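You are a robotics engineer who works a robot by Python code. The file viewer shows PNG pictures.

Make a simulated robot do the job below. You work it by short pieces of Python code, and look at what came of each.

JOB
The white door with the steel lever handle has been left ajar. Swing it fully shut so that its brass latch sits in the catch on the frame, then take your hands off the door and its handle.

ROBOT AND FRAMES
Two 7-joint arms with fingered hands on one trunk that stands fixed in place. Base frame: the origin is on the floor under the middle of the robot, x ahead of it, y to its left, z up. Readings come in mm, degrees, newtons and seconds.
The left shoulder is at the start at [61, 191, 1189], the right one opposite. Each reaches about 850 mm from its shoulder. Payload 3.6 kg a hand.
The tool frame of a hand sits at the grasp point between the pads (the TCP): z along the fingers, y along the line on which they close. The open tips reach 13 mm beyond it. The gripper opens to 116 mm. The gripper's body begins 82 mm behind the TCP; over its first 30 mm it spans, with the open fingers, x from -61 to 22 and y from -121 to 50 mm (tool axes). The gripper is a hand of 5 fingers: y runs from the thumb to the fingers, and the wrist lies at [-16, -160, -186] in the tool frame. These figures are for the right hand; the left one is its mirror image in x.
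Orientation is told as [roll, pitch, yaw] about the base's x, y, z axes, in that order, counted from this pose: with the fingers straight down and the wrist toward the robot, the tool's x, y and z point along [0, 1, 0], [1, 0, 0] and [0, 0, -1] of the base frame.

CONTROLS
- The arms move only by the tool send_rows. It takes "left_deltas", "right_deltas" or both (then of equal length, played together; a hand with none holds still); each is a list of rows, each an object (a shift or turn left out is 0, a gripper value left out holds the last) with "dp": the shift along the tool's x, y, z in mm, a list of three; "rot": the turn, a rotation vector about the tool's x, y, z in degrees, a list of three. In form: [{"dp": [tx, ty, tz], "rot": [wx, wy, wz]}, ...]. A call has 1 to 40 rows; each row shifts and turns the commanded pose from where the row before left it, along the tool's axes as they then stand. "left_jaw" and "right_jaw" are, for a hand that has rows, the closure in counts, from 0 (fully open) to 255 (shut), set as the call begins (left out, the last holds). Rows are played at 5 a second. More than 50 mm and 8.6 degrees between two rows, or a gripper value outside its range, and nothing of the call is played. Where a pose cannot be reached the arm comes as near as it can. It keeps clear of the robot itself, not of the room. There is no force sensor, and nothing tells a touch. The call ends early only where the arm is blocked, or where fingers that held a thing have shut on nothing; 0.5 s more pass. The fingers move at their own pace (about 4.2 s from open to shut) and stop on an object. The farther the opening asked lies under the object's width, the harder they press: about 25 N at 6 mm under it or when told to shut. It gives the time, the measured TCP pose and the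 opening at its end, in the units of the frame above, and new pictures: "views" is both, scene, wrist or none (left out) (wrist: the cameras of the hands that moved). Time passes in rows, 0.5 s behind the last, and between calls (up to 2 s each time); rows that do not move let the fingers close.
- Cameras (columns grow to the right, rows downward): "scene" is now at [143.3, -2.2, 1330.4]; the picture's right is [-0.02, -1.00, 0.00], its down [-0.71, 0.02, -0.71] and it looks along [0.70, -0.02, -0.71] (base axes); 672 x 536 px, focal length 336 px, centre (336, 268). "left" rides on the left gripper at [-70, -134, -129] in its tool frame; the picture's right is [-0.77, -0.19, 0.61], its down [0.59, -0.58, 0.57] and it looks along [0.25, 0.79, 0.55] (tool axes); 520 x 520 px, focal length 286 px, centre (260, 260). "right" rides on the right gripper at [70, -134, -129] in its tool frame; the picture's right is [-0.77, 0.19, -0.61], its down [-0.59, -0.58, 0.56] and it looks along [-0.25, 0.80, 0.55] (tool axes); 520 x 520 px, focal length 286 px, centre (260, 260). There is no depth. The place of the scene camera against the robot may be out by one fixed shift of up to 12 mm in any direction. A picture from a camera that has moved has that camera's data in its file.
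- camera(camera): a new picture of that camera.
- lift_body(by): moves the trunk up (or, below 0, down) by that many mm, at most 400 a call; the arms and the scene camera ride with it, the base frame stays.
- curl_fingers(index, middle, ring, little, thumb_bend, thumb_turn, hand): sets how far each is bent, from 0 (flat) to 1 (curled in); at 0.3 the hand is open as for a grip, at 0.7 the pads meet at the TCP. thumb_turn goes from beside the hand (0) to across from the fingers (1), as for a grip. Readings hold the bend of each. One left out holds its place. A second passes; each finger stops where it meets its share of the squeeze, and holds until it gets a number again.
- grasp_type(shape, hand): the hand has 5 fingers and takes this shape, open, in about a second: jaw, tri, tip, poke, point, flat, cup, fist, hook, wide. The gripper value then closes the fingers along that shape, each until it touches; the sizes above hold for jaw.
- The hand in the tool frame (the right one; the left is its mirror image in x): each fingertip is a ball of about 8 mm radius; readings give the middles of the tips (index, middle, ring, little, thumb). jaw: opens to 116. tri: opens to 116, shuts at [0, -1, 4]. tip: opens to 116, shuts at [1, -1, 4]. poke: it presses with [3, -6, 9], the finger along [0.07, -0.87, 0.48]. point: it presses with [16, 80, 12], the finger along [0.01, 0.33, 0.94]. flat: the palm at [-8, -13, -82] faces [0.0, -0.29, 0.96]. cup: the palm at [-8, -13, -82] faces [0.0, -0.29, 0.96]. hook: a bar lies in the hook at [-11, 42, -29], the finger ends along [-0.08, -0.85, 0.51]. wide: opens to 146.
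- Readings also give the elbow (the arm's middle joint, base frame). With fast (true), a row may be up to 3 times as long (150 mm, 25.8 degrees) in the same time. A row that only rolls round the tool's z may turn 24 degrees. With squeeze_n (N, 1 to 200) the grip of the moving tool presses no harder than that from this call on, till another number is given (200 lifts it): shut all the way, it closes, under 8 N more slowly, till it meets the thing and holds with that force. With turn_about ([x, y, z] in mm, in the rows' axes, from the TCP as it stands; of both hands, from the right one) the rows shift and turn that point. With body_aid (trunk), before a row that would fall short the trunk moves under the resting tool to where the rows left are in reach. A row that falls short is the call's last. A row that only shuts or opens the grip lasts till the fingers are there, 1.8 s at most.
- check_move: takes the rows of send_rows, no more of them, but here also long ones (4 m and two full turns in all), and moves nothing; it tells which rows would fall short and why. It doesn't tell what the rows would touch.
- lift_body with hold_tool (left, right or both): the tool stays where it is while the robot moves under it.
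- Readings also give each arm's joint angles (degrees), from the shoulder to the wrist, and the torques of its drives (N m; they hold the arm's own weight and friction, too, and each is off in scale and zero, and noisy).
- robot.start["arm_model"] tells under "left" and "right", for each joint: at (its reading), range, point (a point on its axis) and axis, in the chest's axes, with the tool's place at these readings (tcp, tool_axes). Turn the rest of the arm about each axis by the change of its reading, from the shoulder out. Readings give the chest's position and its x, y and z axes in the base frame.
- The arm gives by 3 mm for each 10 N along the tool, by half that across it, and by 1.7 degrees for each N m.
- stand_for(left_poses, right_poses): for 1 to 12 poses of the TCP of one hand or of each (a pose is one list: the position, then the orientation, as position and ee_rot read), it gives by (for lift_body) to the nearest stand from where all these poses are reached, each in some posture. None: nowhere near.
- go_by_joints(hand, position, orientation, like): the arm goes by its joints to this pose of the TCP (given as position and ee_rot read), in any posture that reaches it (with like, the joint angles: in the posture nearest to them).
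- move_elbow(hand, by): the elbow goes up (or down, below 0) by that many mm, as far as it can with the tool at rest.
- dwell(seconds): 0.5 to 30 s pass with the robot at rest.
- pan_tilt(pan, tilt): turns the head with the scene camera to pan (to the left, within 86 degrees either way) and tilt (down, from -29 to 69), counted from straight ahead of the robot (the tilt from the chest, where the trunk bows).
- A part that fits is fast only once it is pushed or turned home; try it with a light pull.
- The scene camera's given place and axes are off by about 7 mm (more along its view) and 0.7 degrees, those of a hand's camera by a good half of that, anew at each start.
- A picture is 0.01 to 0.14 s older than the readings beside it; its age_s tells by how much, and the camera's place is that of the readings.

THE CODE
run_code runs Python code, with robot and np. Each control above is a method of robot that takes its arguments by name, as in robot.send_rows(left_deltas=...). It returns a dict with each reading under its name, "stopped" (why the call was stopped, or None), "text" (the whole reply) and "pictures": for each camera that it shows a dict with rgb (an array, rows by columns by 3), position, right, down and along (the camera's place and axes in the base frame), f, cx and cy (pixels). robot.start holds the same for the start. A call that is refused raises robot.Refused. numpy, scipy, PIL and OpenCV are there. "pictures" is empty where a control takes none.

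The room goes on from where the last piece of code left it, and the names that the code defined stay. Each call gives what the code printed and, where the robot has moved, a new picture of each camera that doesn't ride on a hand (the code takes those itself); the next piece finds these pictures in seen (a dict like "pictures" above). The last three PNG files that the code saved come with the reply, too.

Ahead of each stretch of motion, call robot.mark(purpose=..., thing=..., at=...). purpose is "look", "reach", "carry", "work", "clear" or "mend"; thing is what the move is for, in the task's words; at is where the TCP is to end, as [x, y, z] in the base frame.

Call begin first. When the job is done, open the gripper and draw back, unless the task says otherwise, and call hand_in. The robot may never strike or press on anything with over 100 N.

Request:
begin()

```text
The code runs in /workdir/runs/start0.
t: 0.0
left_position: [534.7, 267.3, 1087.6]
left_ee_rot: [0.0, 0.0, -0.1]
left_opening: 116.0
left_shape: jaw
left_bend: [0.3, 0.3, 0.3, 0.3, 0.3, 0.98]
left_fingertips: [[-9.4, 67.0, 5.0], [9.5, 66.2, 4.4], [27.4, 66.0, 0.1], [44.1, 66.0, -20.2], [0.1, -66.7, 4.3]]
left_joint angles: [40.9, 46.2, 7.9, 123.0, 42.3, -106.7, 27.1]
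left_joint torques: [19.39, 10.25, 3.83, 3.93, -0.81, 1.52, 0.0]
left_elbow: [245.5, 394.6, 1040.7]
right_position: [507.4, -204.6, 1166.2]
right_ee_rot: [0.0, 0.0, 0.0]
right_opening: 116.1
right_shape: jaw
right_bend: [0.3, 0.3, 0.3, 0.3, 0.3, 0.98]
right_fingertips: [[8.8, 66.2, 4.6], [-9.5, 66.0, 4.6], [-28.2, 66.4, -0.4], [-43.5, 66.1, -20.0], [0.3, -66.7, 4.4]]
right_joint angles: [60.8, 62.7, -9.7, 126.1, 60.3, -107.6, 51.3]
right_joint torques: [10.18, 5.47, 8.47, -1.19, -0.77, 0.72, 0.04]
right_elbow: [269.6, -420.7, 1158.3]
trunk travel left (down, up): [-380.0, 383.0]
chest position: [28.4, 0.1, 1188.3]
chest axes: [[0.9957, 0.0, -0.093], [0.0, 1.0, 0.0], [0.093, 0.0, 0.9957]]
head pan, tilt: [-1.3, 45.1]
at 0 s; pictures: scene
```

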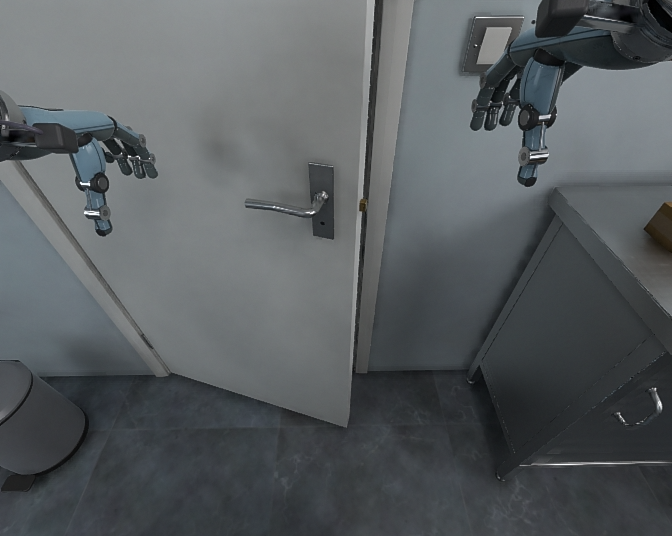

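```python
from PIL import Image
import json
print({k:(v if k not in('pictures','text') else None) for k,v in robot.start.items()})
P={}
for c in ['scene','left','right']:
    r=robot.camera(camera=c)
    p=r['pictures'][c]; P[c]=p
    print(c,{k:v for k,v in p.items() if k!='rgb'})
    im=Image.fromarray(p['rgb']); im=im.resize((im.width*2,im.height*2),Image.LANCZOS); im.save(f'{c}0.png')
```

```text
{'stopped': None, 'text': None, 't': 0.0, 'left_position': [534.7, 267.3, 1087.6], 'left_ee_rot': [0.0, 0.0, -0.1], 'left_opening': 116.0, 'left_shape': 'jaw', 'left_bend': [0.3, 0.3, 0.3, 0.3, 0.3, 0.98], 'left_fingertips': [[-9.4, 67.0, 5.0], [9.5, 66.2, 4.4], [27.4, 66.0, 0.1], [44.1, 66.0, -20.2], [0.1, -66.7, 4.3]], 'left_joint angles': [40.9, 46.2, 7.9, 123.0, 42.3, -106.7, 27.1], 'left_joint torques': [19.39, 10.25, 3.83, 3.93, -0.81, 1.52, 0.0], 'left_elbow': [245.5, 394.6, 1040.7], 'right_position': [507.4, -204.6, 1166.2], 'right_ee_rot': [0.0, 0.0, 0.0], 'right_opening': 116.1, 'right_shape': 'jaw', 'right_bend': [0.3, 0.3, 0.3, 0.3, 0.3, 0.98], 'right_fingertips': [[8.8, 66.2, 4.6], [-9.5, 66.0, 4.6], [-28.2, 66.4, -0.4], [-43.5, 66.1, -20.0], [0.3, -66.7, 4.4]], 'right_joint angles': [60.8, 62.7, -9.7, 126.1, 60.3, -107.6, 51.3], 'right_joint torques': [10.18, 5.47, 8.47, -1.19, -0.77, 0.72, 0.04], 'right_elbow': [269.6, -420.7, 1158.3], 'trunk travel left (down, up)': [-380.0, 383.0], 'chest position': [28.4, 0.1, 1188.3], 'chest axes': [[0.9957, 0.0, -0.093], [0.0, 1.0, 0.0], [0.093, 0.0, 0.9957]], 'head pan, tilt': [-1.3, 45.1], 'pictures': None, 'arm_model': {'left': {'at': [40.88, 46.24, 7.87, 123.01, 42.31, -106.66, 27.1], 'range': [[-66.0, 170.0], [-23.0, 147.0], [-147.0, 147.0], [2.0, 144.0], [-164.0, 164.0], [-115.0, 115.0], [-172.0, 172.0]], 'point':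 [[19.6, 124.6, 0.1], [32.7, 191.1, 4.8], [86.3, 252.9, -40.9], [231.9, 394.1, -126.9], [282.8, 368.6, -48.8], [337.6, 283.1, 118.7], [381.7, 283.1, 85.8]], 'axis': [[0.0001, -0.9553, -0.2955], [0.7558, -0.1934, 0.6255], [-0.5723, -0.6592, 0.4877], [0.4186, -0.7463, -0.5175], [-0.2795, 0.4363, -0.8553], [-0.2721, -0.8903, -0.3652], [-0.802, 0.0, 0.5973]], 'slides': [False, False, False, False, False, False, False], 'tcp': [514.3, 266.9, -52.0], 'tool_axes': [[0.0, 1.0, -0.0001], [0.9957, 0.0, 0.0927], [0.0927, -0.0001, -0.9957]]}, 'right': {'at': [60.8, 62.71, -9.73, 126.07, 60.35, -107.59, 51.26], 'range': [[-66.0, 170.0], [-23.0, 147.0], [-147.0, 147.0], [2.0, 144.0], [-164.0, 164.0], [-115.0, 115.0], [-172.0, 172.0]], 'point': [[19.6, -124.6, 0.1], [37.1, -189.6, 9.9], [94.4, -262.8, -0.9], [245.0, -423.6, -4.8], [280.0, -367.5, 65.7], [302.2, -221.8, 194.8], [346.3, -221.8, 161.9]], 'axis': [[-0.0001, -0.9553, 0.2955], [-0.4876, -0.2579, -0.8341], [0.6116, -0.7827, -0.1155], [-0.5316, -0.5147, 0.6726], [0.1135, 0.7437, 0.6588], [0.4664, -0.6254, 0.6256], [0.802, 0.0005, -0.5974]], 'slides': [False, False, False, False, False, False, False], 'tcp': [478.9, -205.5, 24.1], 'tool_axes': [[-0.0008, 1.0, -0.0002], [0.9957, 0.0008, 0.0927], [0.0927, -0.0001, -0.9957]]}}}
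scene {'position': array([ 143.3,   -2.2, 1330.4]), 'right': array([-0.0235, -0.9997,  0.    ]), 'down': array([-0.7089,  0.0167, -0.7051]), 'along': array([ 0.7049, -0.0166, -0.7091]), 'f': 335.7, 'cx': 336.0, 'cy': 268.0, 'age_s': 0.033}
left {'position': array([ 402.4,  196.3, 1217.2]), 'right': array([-0.1862, -0.769 , -0.6114]), 'down': array([-0.5773,  0.5893, -0.5653]), 'along': array([ 0.795 ,  0.2476, -0.5537]), 'f': 285.7, 'cx': 260.0, 'cy': 260.0, 'age_s': 0.035}
right {'position': array([ 374.7, -136.6, 1295.1]), 'right': array([ 0.1866, -0.7689,  0.6114]), 'down': array([-0.5759, -0.5899, -0.5661]), 'along': array([ 0.796 , -0.2465, -0.5529]), 'f': 285.7, 'cx': 260.0, 'cy': 260.0, 'age_s': 0.039}
at 0 s; pictures: scene0.png, left0.png, right0.png
```

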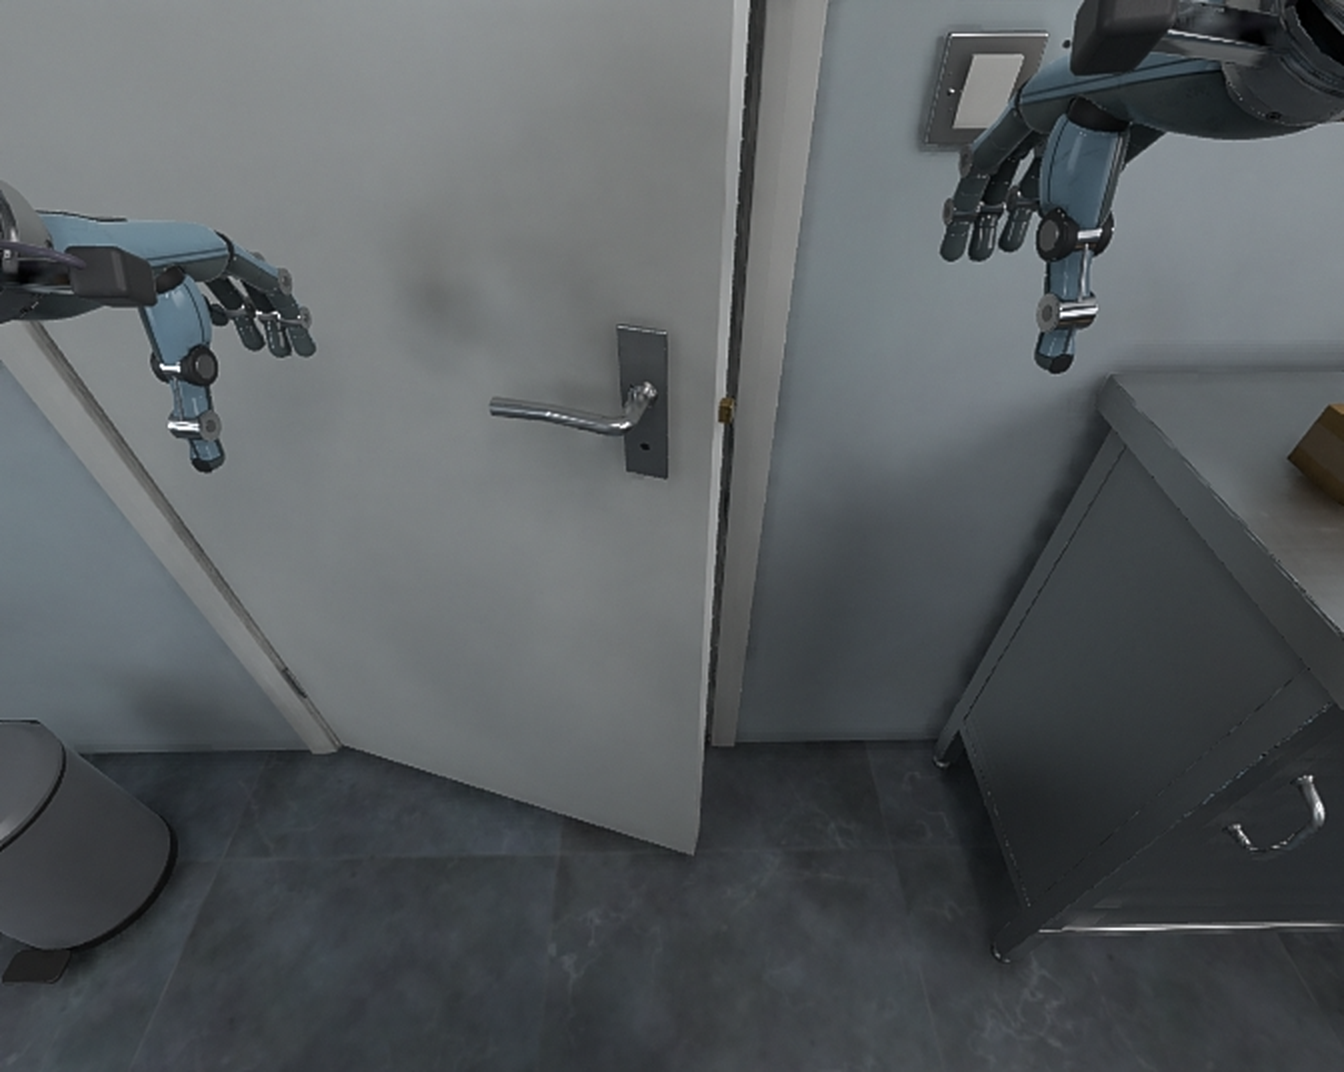

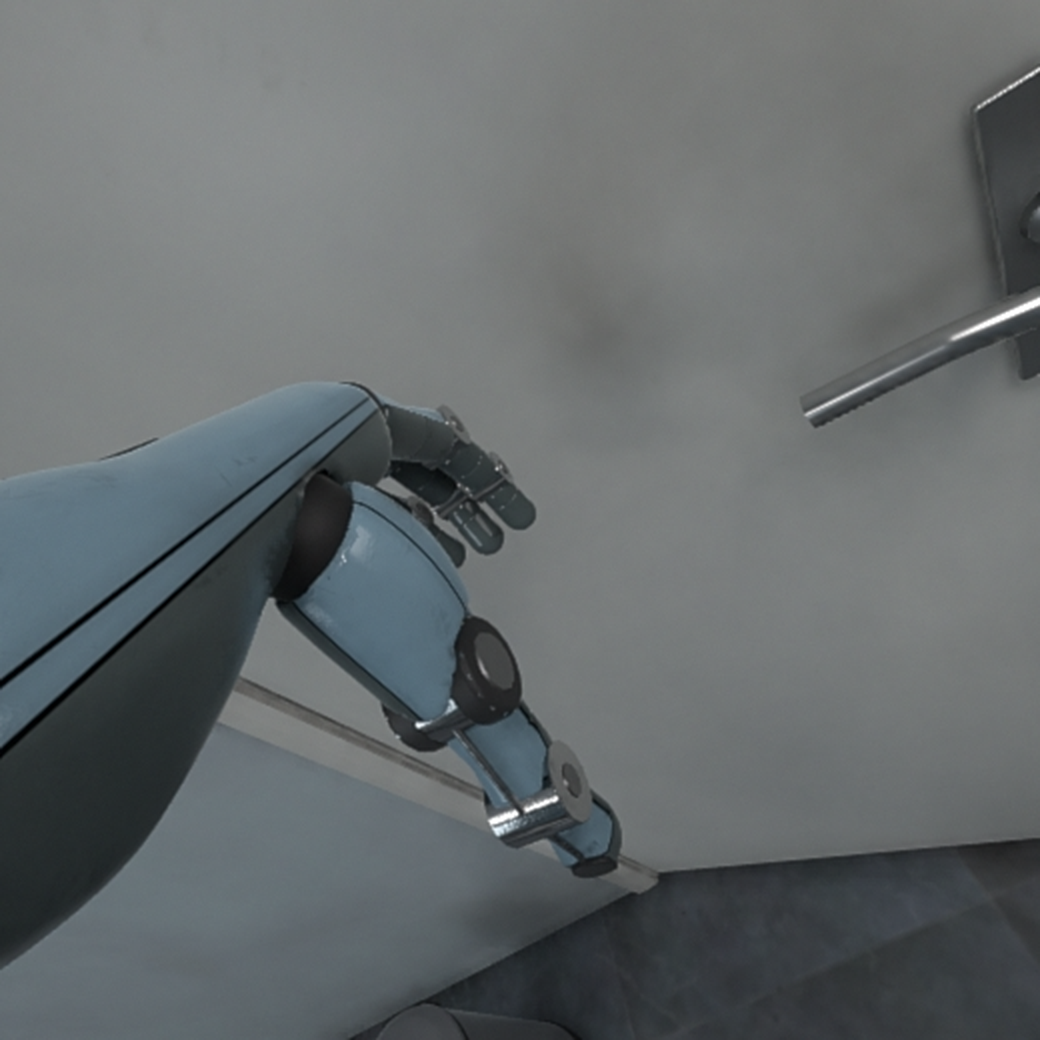

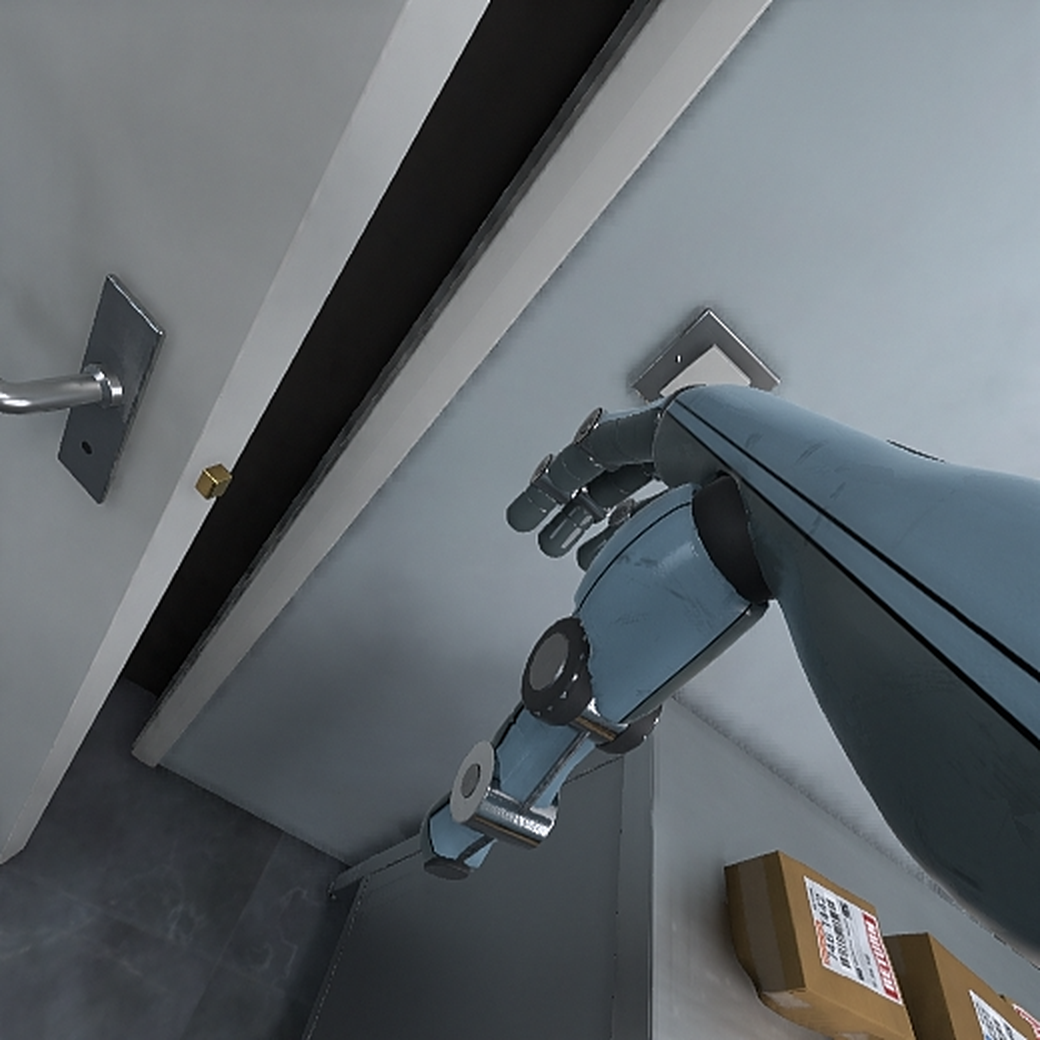

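```python
def crop(p,box,s,name):
    im=Image.fromarray(p['rgb']).crop(box); im=im.resize((im.width*s,im.height*s),Image.BICUBIC); im.save(name)
crop(P['scene'],(230,140,400,260),7,'a.png')
crop(P['right'],(0,120,180,290),6,'b.png')
crop(P['left'],(380,20,520,230),5,'c.png')
def ray(p,u,v):
    d=p['along']+p['right']*(u-p['cx'])/p['f']+p['down']*(v-p['cy'])/p['f']
    return np.array(p['position'],float),d/np.linalg.norm(d)
def onz(p,u,v,z=0):
    o,d=ray(p,u,v); return o+d*(z-o[2])/d[2]
def tri(*obs):
    A=np.zeros((3,3));b=np.zeros(3);rs=[ray(*o) for o in obs]
    for o,d in rs:
        M=np.eye(3)-np.outer(d,d);A+=M;b+=M@o
    x=np.linalg.solve(A,b)
    return x.round(1),[round(float(np.linalg.norm(np.cross(x-o,d))),1) for o,d in rs]
def proj(p,x):
    d=np.array(x,float)-p['position'];z=d@p['along']
    return np.array([p['cx']+p['f']*(d@p['right'])/z,p['cy']+p['f']*(d@p['down'])/z])
S=P['scene']
for n,uv in dict(hinge=(171,372.5),corner=(347,427.5),frameL=(168,376),frameR0=(356,373),frameR1=(367,373),wallR=(460,370),wallL=(50,377)).items():
    print(n,onz(S,*uv).round(),onz(S,*uv,10).round())
```

```text
hinge [854. 685.  -0.] [848. 680.  10.]
corner [611. -55.   0.] [608. -55.  10.]
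frameL [838. 693.   0.] [833. 688.  10.]
frameR0 [ 833. -104.    0.] [ 828. -103.   10.]
frameR1 [ 832. -151.    0.] [ 826. -149.   10.]
wallR [ 836. -551.    0.] [ 831. -547.   10.]
wallL [ 845. 1190.    0.] [ 840. 1181.   10.]
at 0 s; pictures: a.png, b.png, c.png
```

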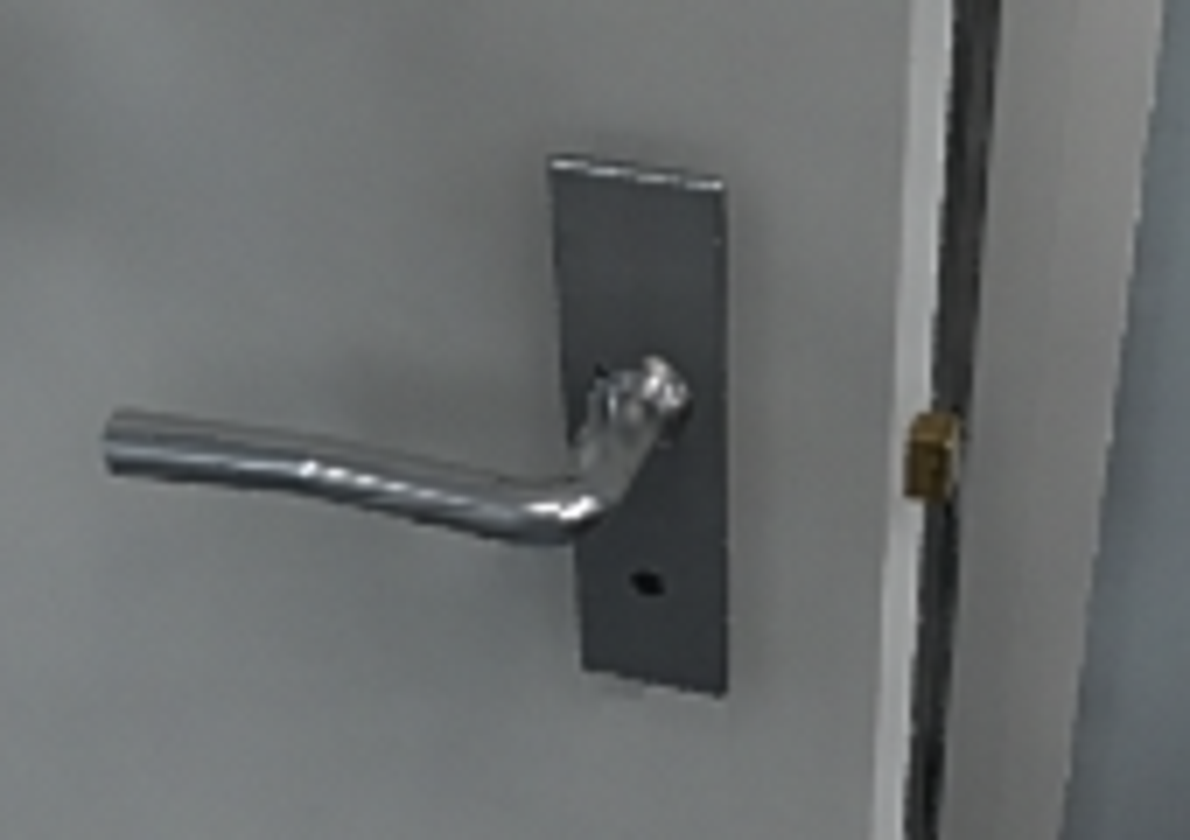

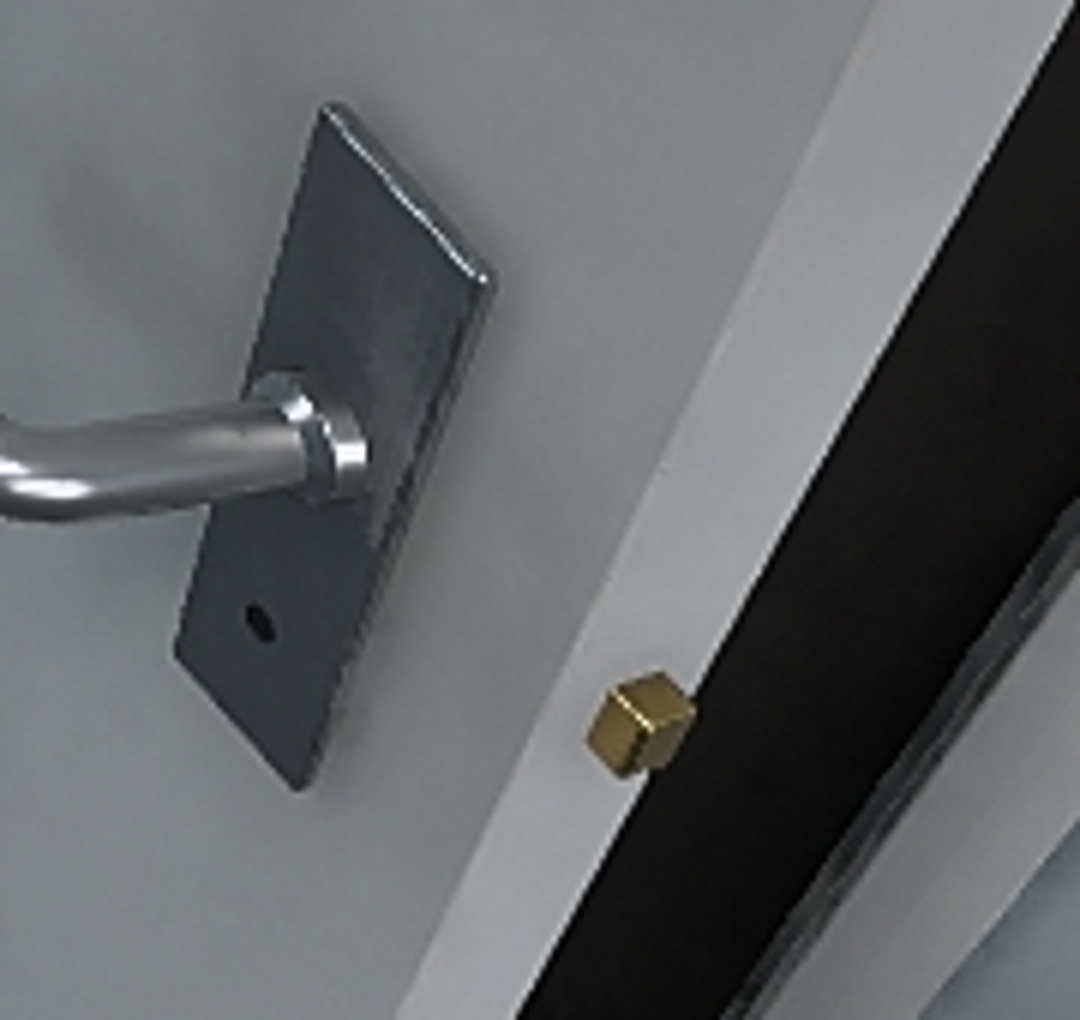

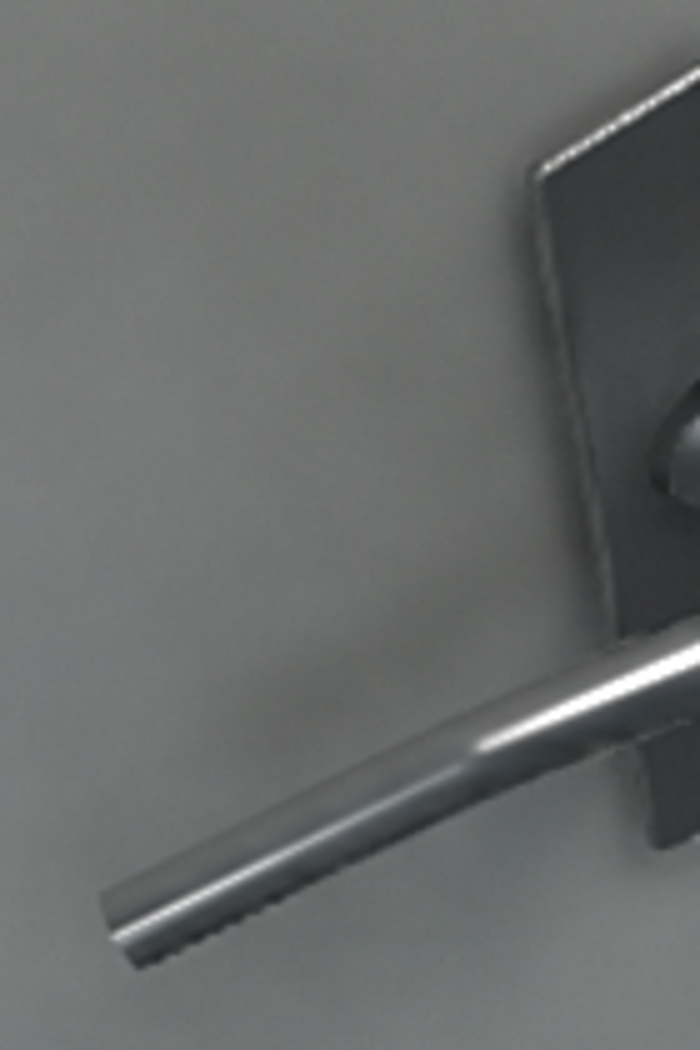

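```python
L=P['left'];R=P['right']
def sa(x,y): return (S,230+x/7,140+y/7)
def rb(x,y): return (R,x/6,120+y/6)
def lc(x,y): return (L,380+x/5,20+y/5)
pts=dict(
 pTL=[sa(550,162),rb(325,108),lc(540,177)],
 pTR=[sa(724,187),rb(484,282)],
 pBL=[sa(584,668),rb(174,655),lc(660,850)],
 pBR=[sa(726,696),rb(297,793)],
 key=[sa(648,582),rb(260,623)],
 tip=[sa(107,442),lc(118,930)],
 latch=[sa(932,456),rb(641,724)],
 corner=[(S,347,427.5),(R,1,432)],
 hinge=[(S,171,372.5),(L,329,436.5)],
 frameR1=[(S,367,373),(R,76,384)],
 hub=[sa(645,402),rb(300,440)],
)
for k,v in pts.items(): print(k,tri(*v))
for k in ['pTL','pBL']:
    v=pts[k]
    print(k,tri(v[0],v[1]),tri(v[0],v[2]),tri(v[1],v[2]))
crop(R,(40,150,240,400),5,'a.png')
crop(S,(320,0,430,440),3,'b.png')
```

```text
pTL (array([ 634. ,   26.1, 1076.5]), [5.2, 3.3, 2.5])
pTR (array([ 634.7,   -8.7, 1067. ]), [2.0, 2.0])
pBL (array([633.6,  26. , 929.8]), [4.4, 2.6, 2.5])
pBR (array([632.1,  -8.7, 916.8]), [1.0, 1.0])
key (array([637.7,  11.6, 952. ]), [1.3, 1.3])
tip (array([ 608.4,  133.2, 1020.6]), [3.8, 3.8])
latch (array([643.8, -61.8, 985.6]), [0.9, 0.9])
corner (array([631.5, -52.5, -48.1]), [5.3, 5.3])
hinge (array([870.3, 702.2, -31.7]), [0.5, 0.5])
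frameR1 (array([ 836.3, -147.9,   -4.1]), [4.0, 4.0])
hub (array([ 631.5,   10.7, 1011.6]), [1.5, 1.5])
pTL (array([ 647.5,   31.1, 1066.9]), [2.0, 2.0]) (array([ 626.8,   28.7, 1079. ]), [2.9, 2.9]) (array([ 634.8,   23.9, 1078.5]), [0.9, 0.9])
pBL (array([644.2,  30.2, 917.7]), [1.3, 1.3]) (array([629. ,  27.3, 932.7]), [3.0, 3.0]) (array([633.8,  24.5, 932.5]), [0.8, 0.8])
at 0 s; pictures: a.png, b.png
```

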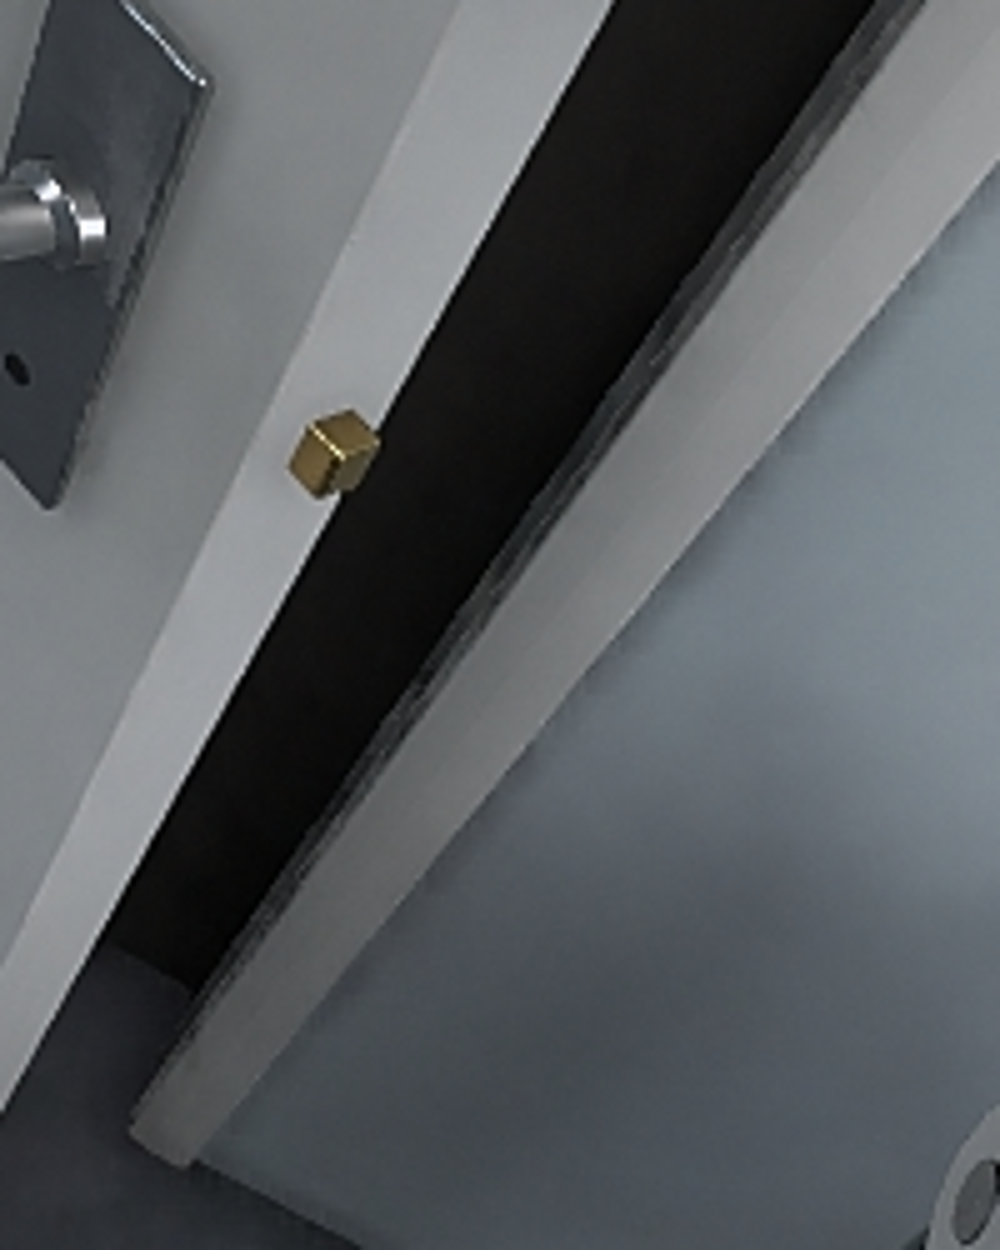

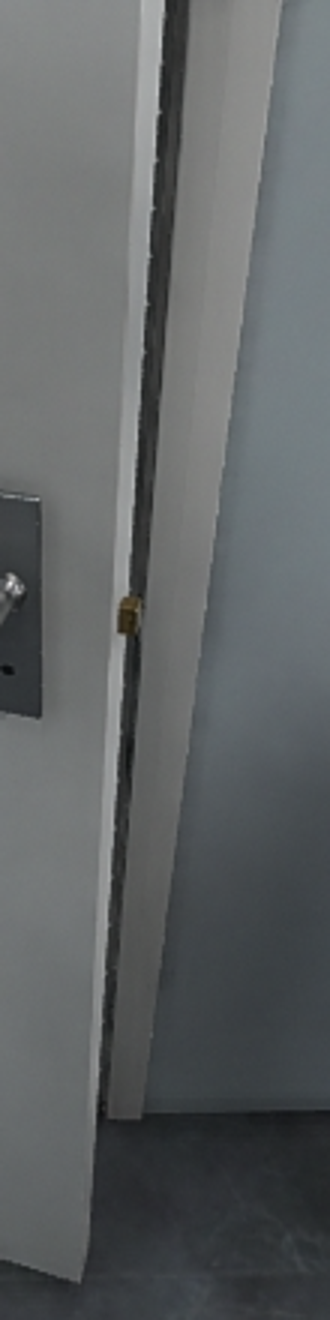

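```python
from scipy.spatial.transform import Rotation as Rot
from PIL import ImageDraw
R0=np.array([[0,1,0],[1,0,0],[0,0,-1.]]).T
def Rtool(e): return Rot.from_euler('xyz',e,degrees=True).as_matrix()@R0
def eul(Rm): return Rot.from_matrix(Rm@R0.T).as_euler('xyz',degrees=True)
st=robot.start
tips={h:np.array(st[h+'_position'])+np.array(st[h+'_fingertips'])@Rtool(st[h+'_ee_rot']).T for h in['left','right']}
def cropm(p,box,s,pts3):
    im=Image.fromarray(p['rgb']).crop(box); im=im.resize((im.width*s,im.height*s),Image.BICUBIC)
    d=ImageDraw.Draw(im)
    for x in pts3:
        u,v=(proj(p,x)-np.array(box[:2]))*s
        rr=8*p['f']/((x-p['position'])@p['along'])*s
        d.ellipse([u-2,v-2,u+2,v+2],fill='red'); d.ellipse([u-rr,v-rr,u+rr,v+rr],outline='yellow')
    return im
a=cropm(S,(70,140,170,250),6,tips['left']);b=cropm(S,(460,90,560,200),6,tips['right'])
im=Image.new('RGB',(1200,660));im.paste(a,(0,0));im.paste(b,(600,0));im.save('a.png')
a=cropm(L,(190,210,330,460),4,tips['left']);b=cropm(R,(190,210,330,460),4,tips['right'])
im=Image.new('RGB',(1120,1000));im.paste(a,(0,0));im.paste(b,(560,0));im.save('b.png')
```

```text
at 0 s; pictures: a.png, b.png
```

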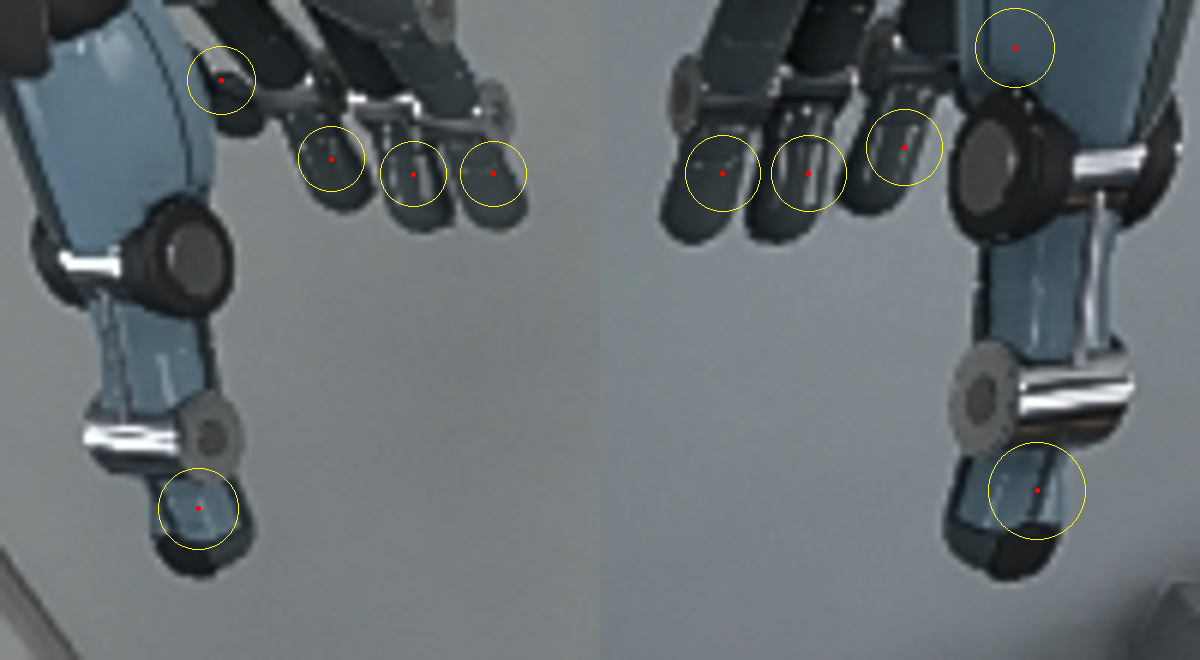

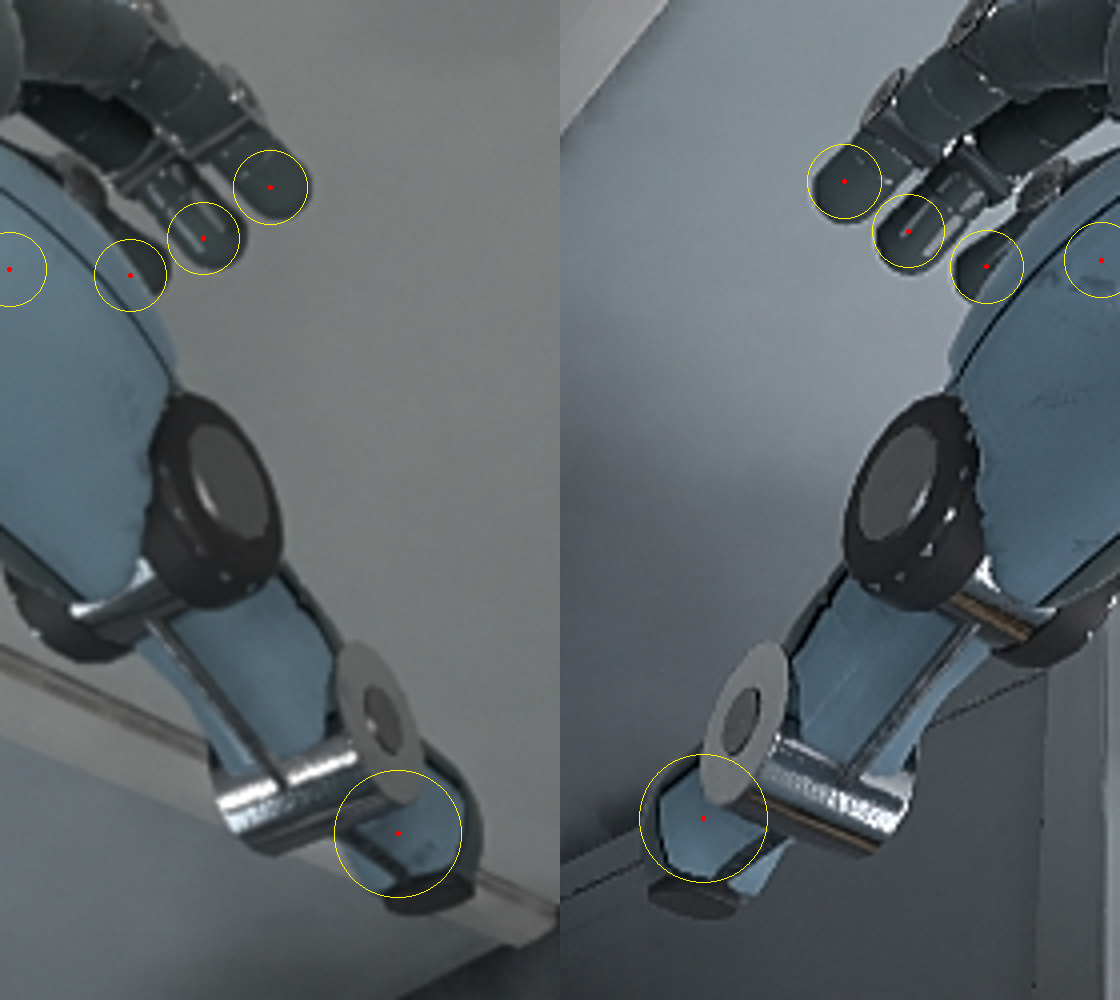

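```python
from scipy.optimize import least_squares
from scipy.ndimage import map_coordinates, gaussian_filter
def edge(p,a,b,n=12,w=4,sign=0):
    g=gaussian_filter(p['rgb'].astype(float).mean(2),0.7)
    a=np.array(a,float);b=np.array(b,float);t=(b-a)/np.linalg.norm(b-a);nn=np.array([t[1],-t[0]])
    out=[]
    for s in np.linspace(0,1,n):
        c=a+(b-a)*s;o=np.arange(-w,w+.01,.1)
        pr=np.mean([map_coordinates(g,[c[1]+k*t[1]+o*nn[1]-.5,c[0]+k*t[0]+o*nn[0]-.5],order=3,mode='nearest') for k in(-3,-1.5,0,1.5,3)],0)
        d=np.gradient(pr); d=np.abs(d) if sign==0 else sign*d
        out.append(c+o[d.argmax()]*nn)
    return np.array(out)
E=dict(
 S_doorbot=(S,edge(S,(185,377),(340,425))),
 S_dooredge=(S,edge(S,(366,15),(355,260),w=2.5,sign=1)),
 S_doorback=(S,edge(S,(374,15),(364,180),w=2.5,sign=-1)),
 S_frameIn=(S,edge(S,(382.5,15),(357,360),w=2.5,sign=1)),
 S_frameOut=(S,edge(S,(412,15),(369,360),w=3,sign=-1)),
 S_wallR=(S,edge(S,(375,371),(460,370),w=3)),
 S_wallL=(S,edge(S,(50,377),(150,375),w=3)),
 R_dooredge=(R,edge(R,(196,15),(10,402),w=4,sign=1)),
 R_doorback=(R,edge(R,(237,15),(20,408),w=4,sign=-1)),
 R_frameIn=(R,edge(R,(320,15),(75,362),w=4,sign=1)),
 R_frameOut=(R,edge(R,(372,15),(90,368),w=4,sign=-1)),
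 R_wall=(R,edge(R,(85,385),(165,427),w=4)),
 L_doorbot=(L,edge(L,(340,435),(510,419),w=4)),
 L_wall=(L,edge(L,(305,452),(225,494),w=4)),
)
for nm,p in [('a',S),('b',R),('c',L)]:
    im=Image.fromarray(p['rgb']); im=im.resize((im.width*2,im.height*2),Image.LANCZOS);d=ImageDraw.Draw(im)
    for k,(q,e) in E.items():
        if q is p:
            for u,v in e*2:d.ellipse([u-2,v-2,u+2,v+2],fill='red')
    im.save(nm+'.png')
```

```text
at 0 s; pictures: a.png, b.png, c.png
```

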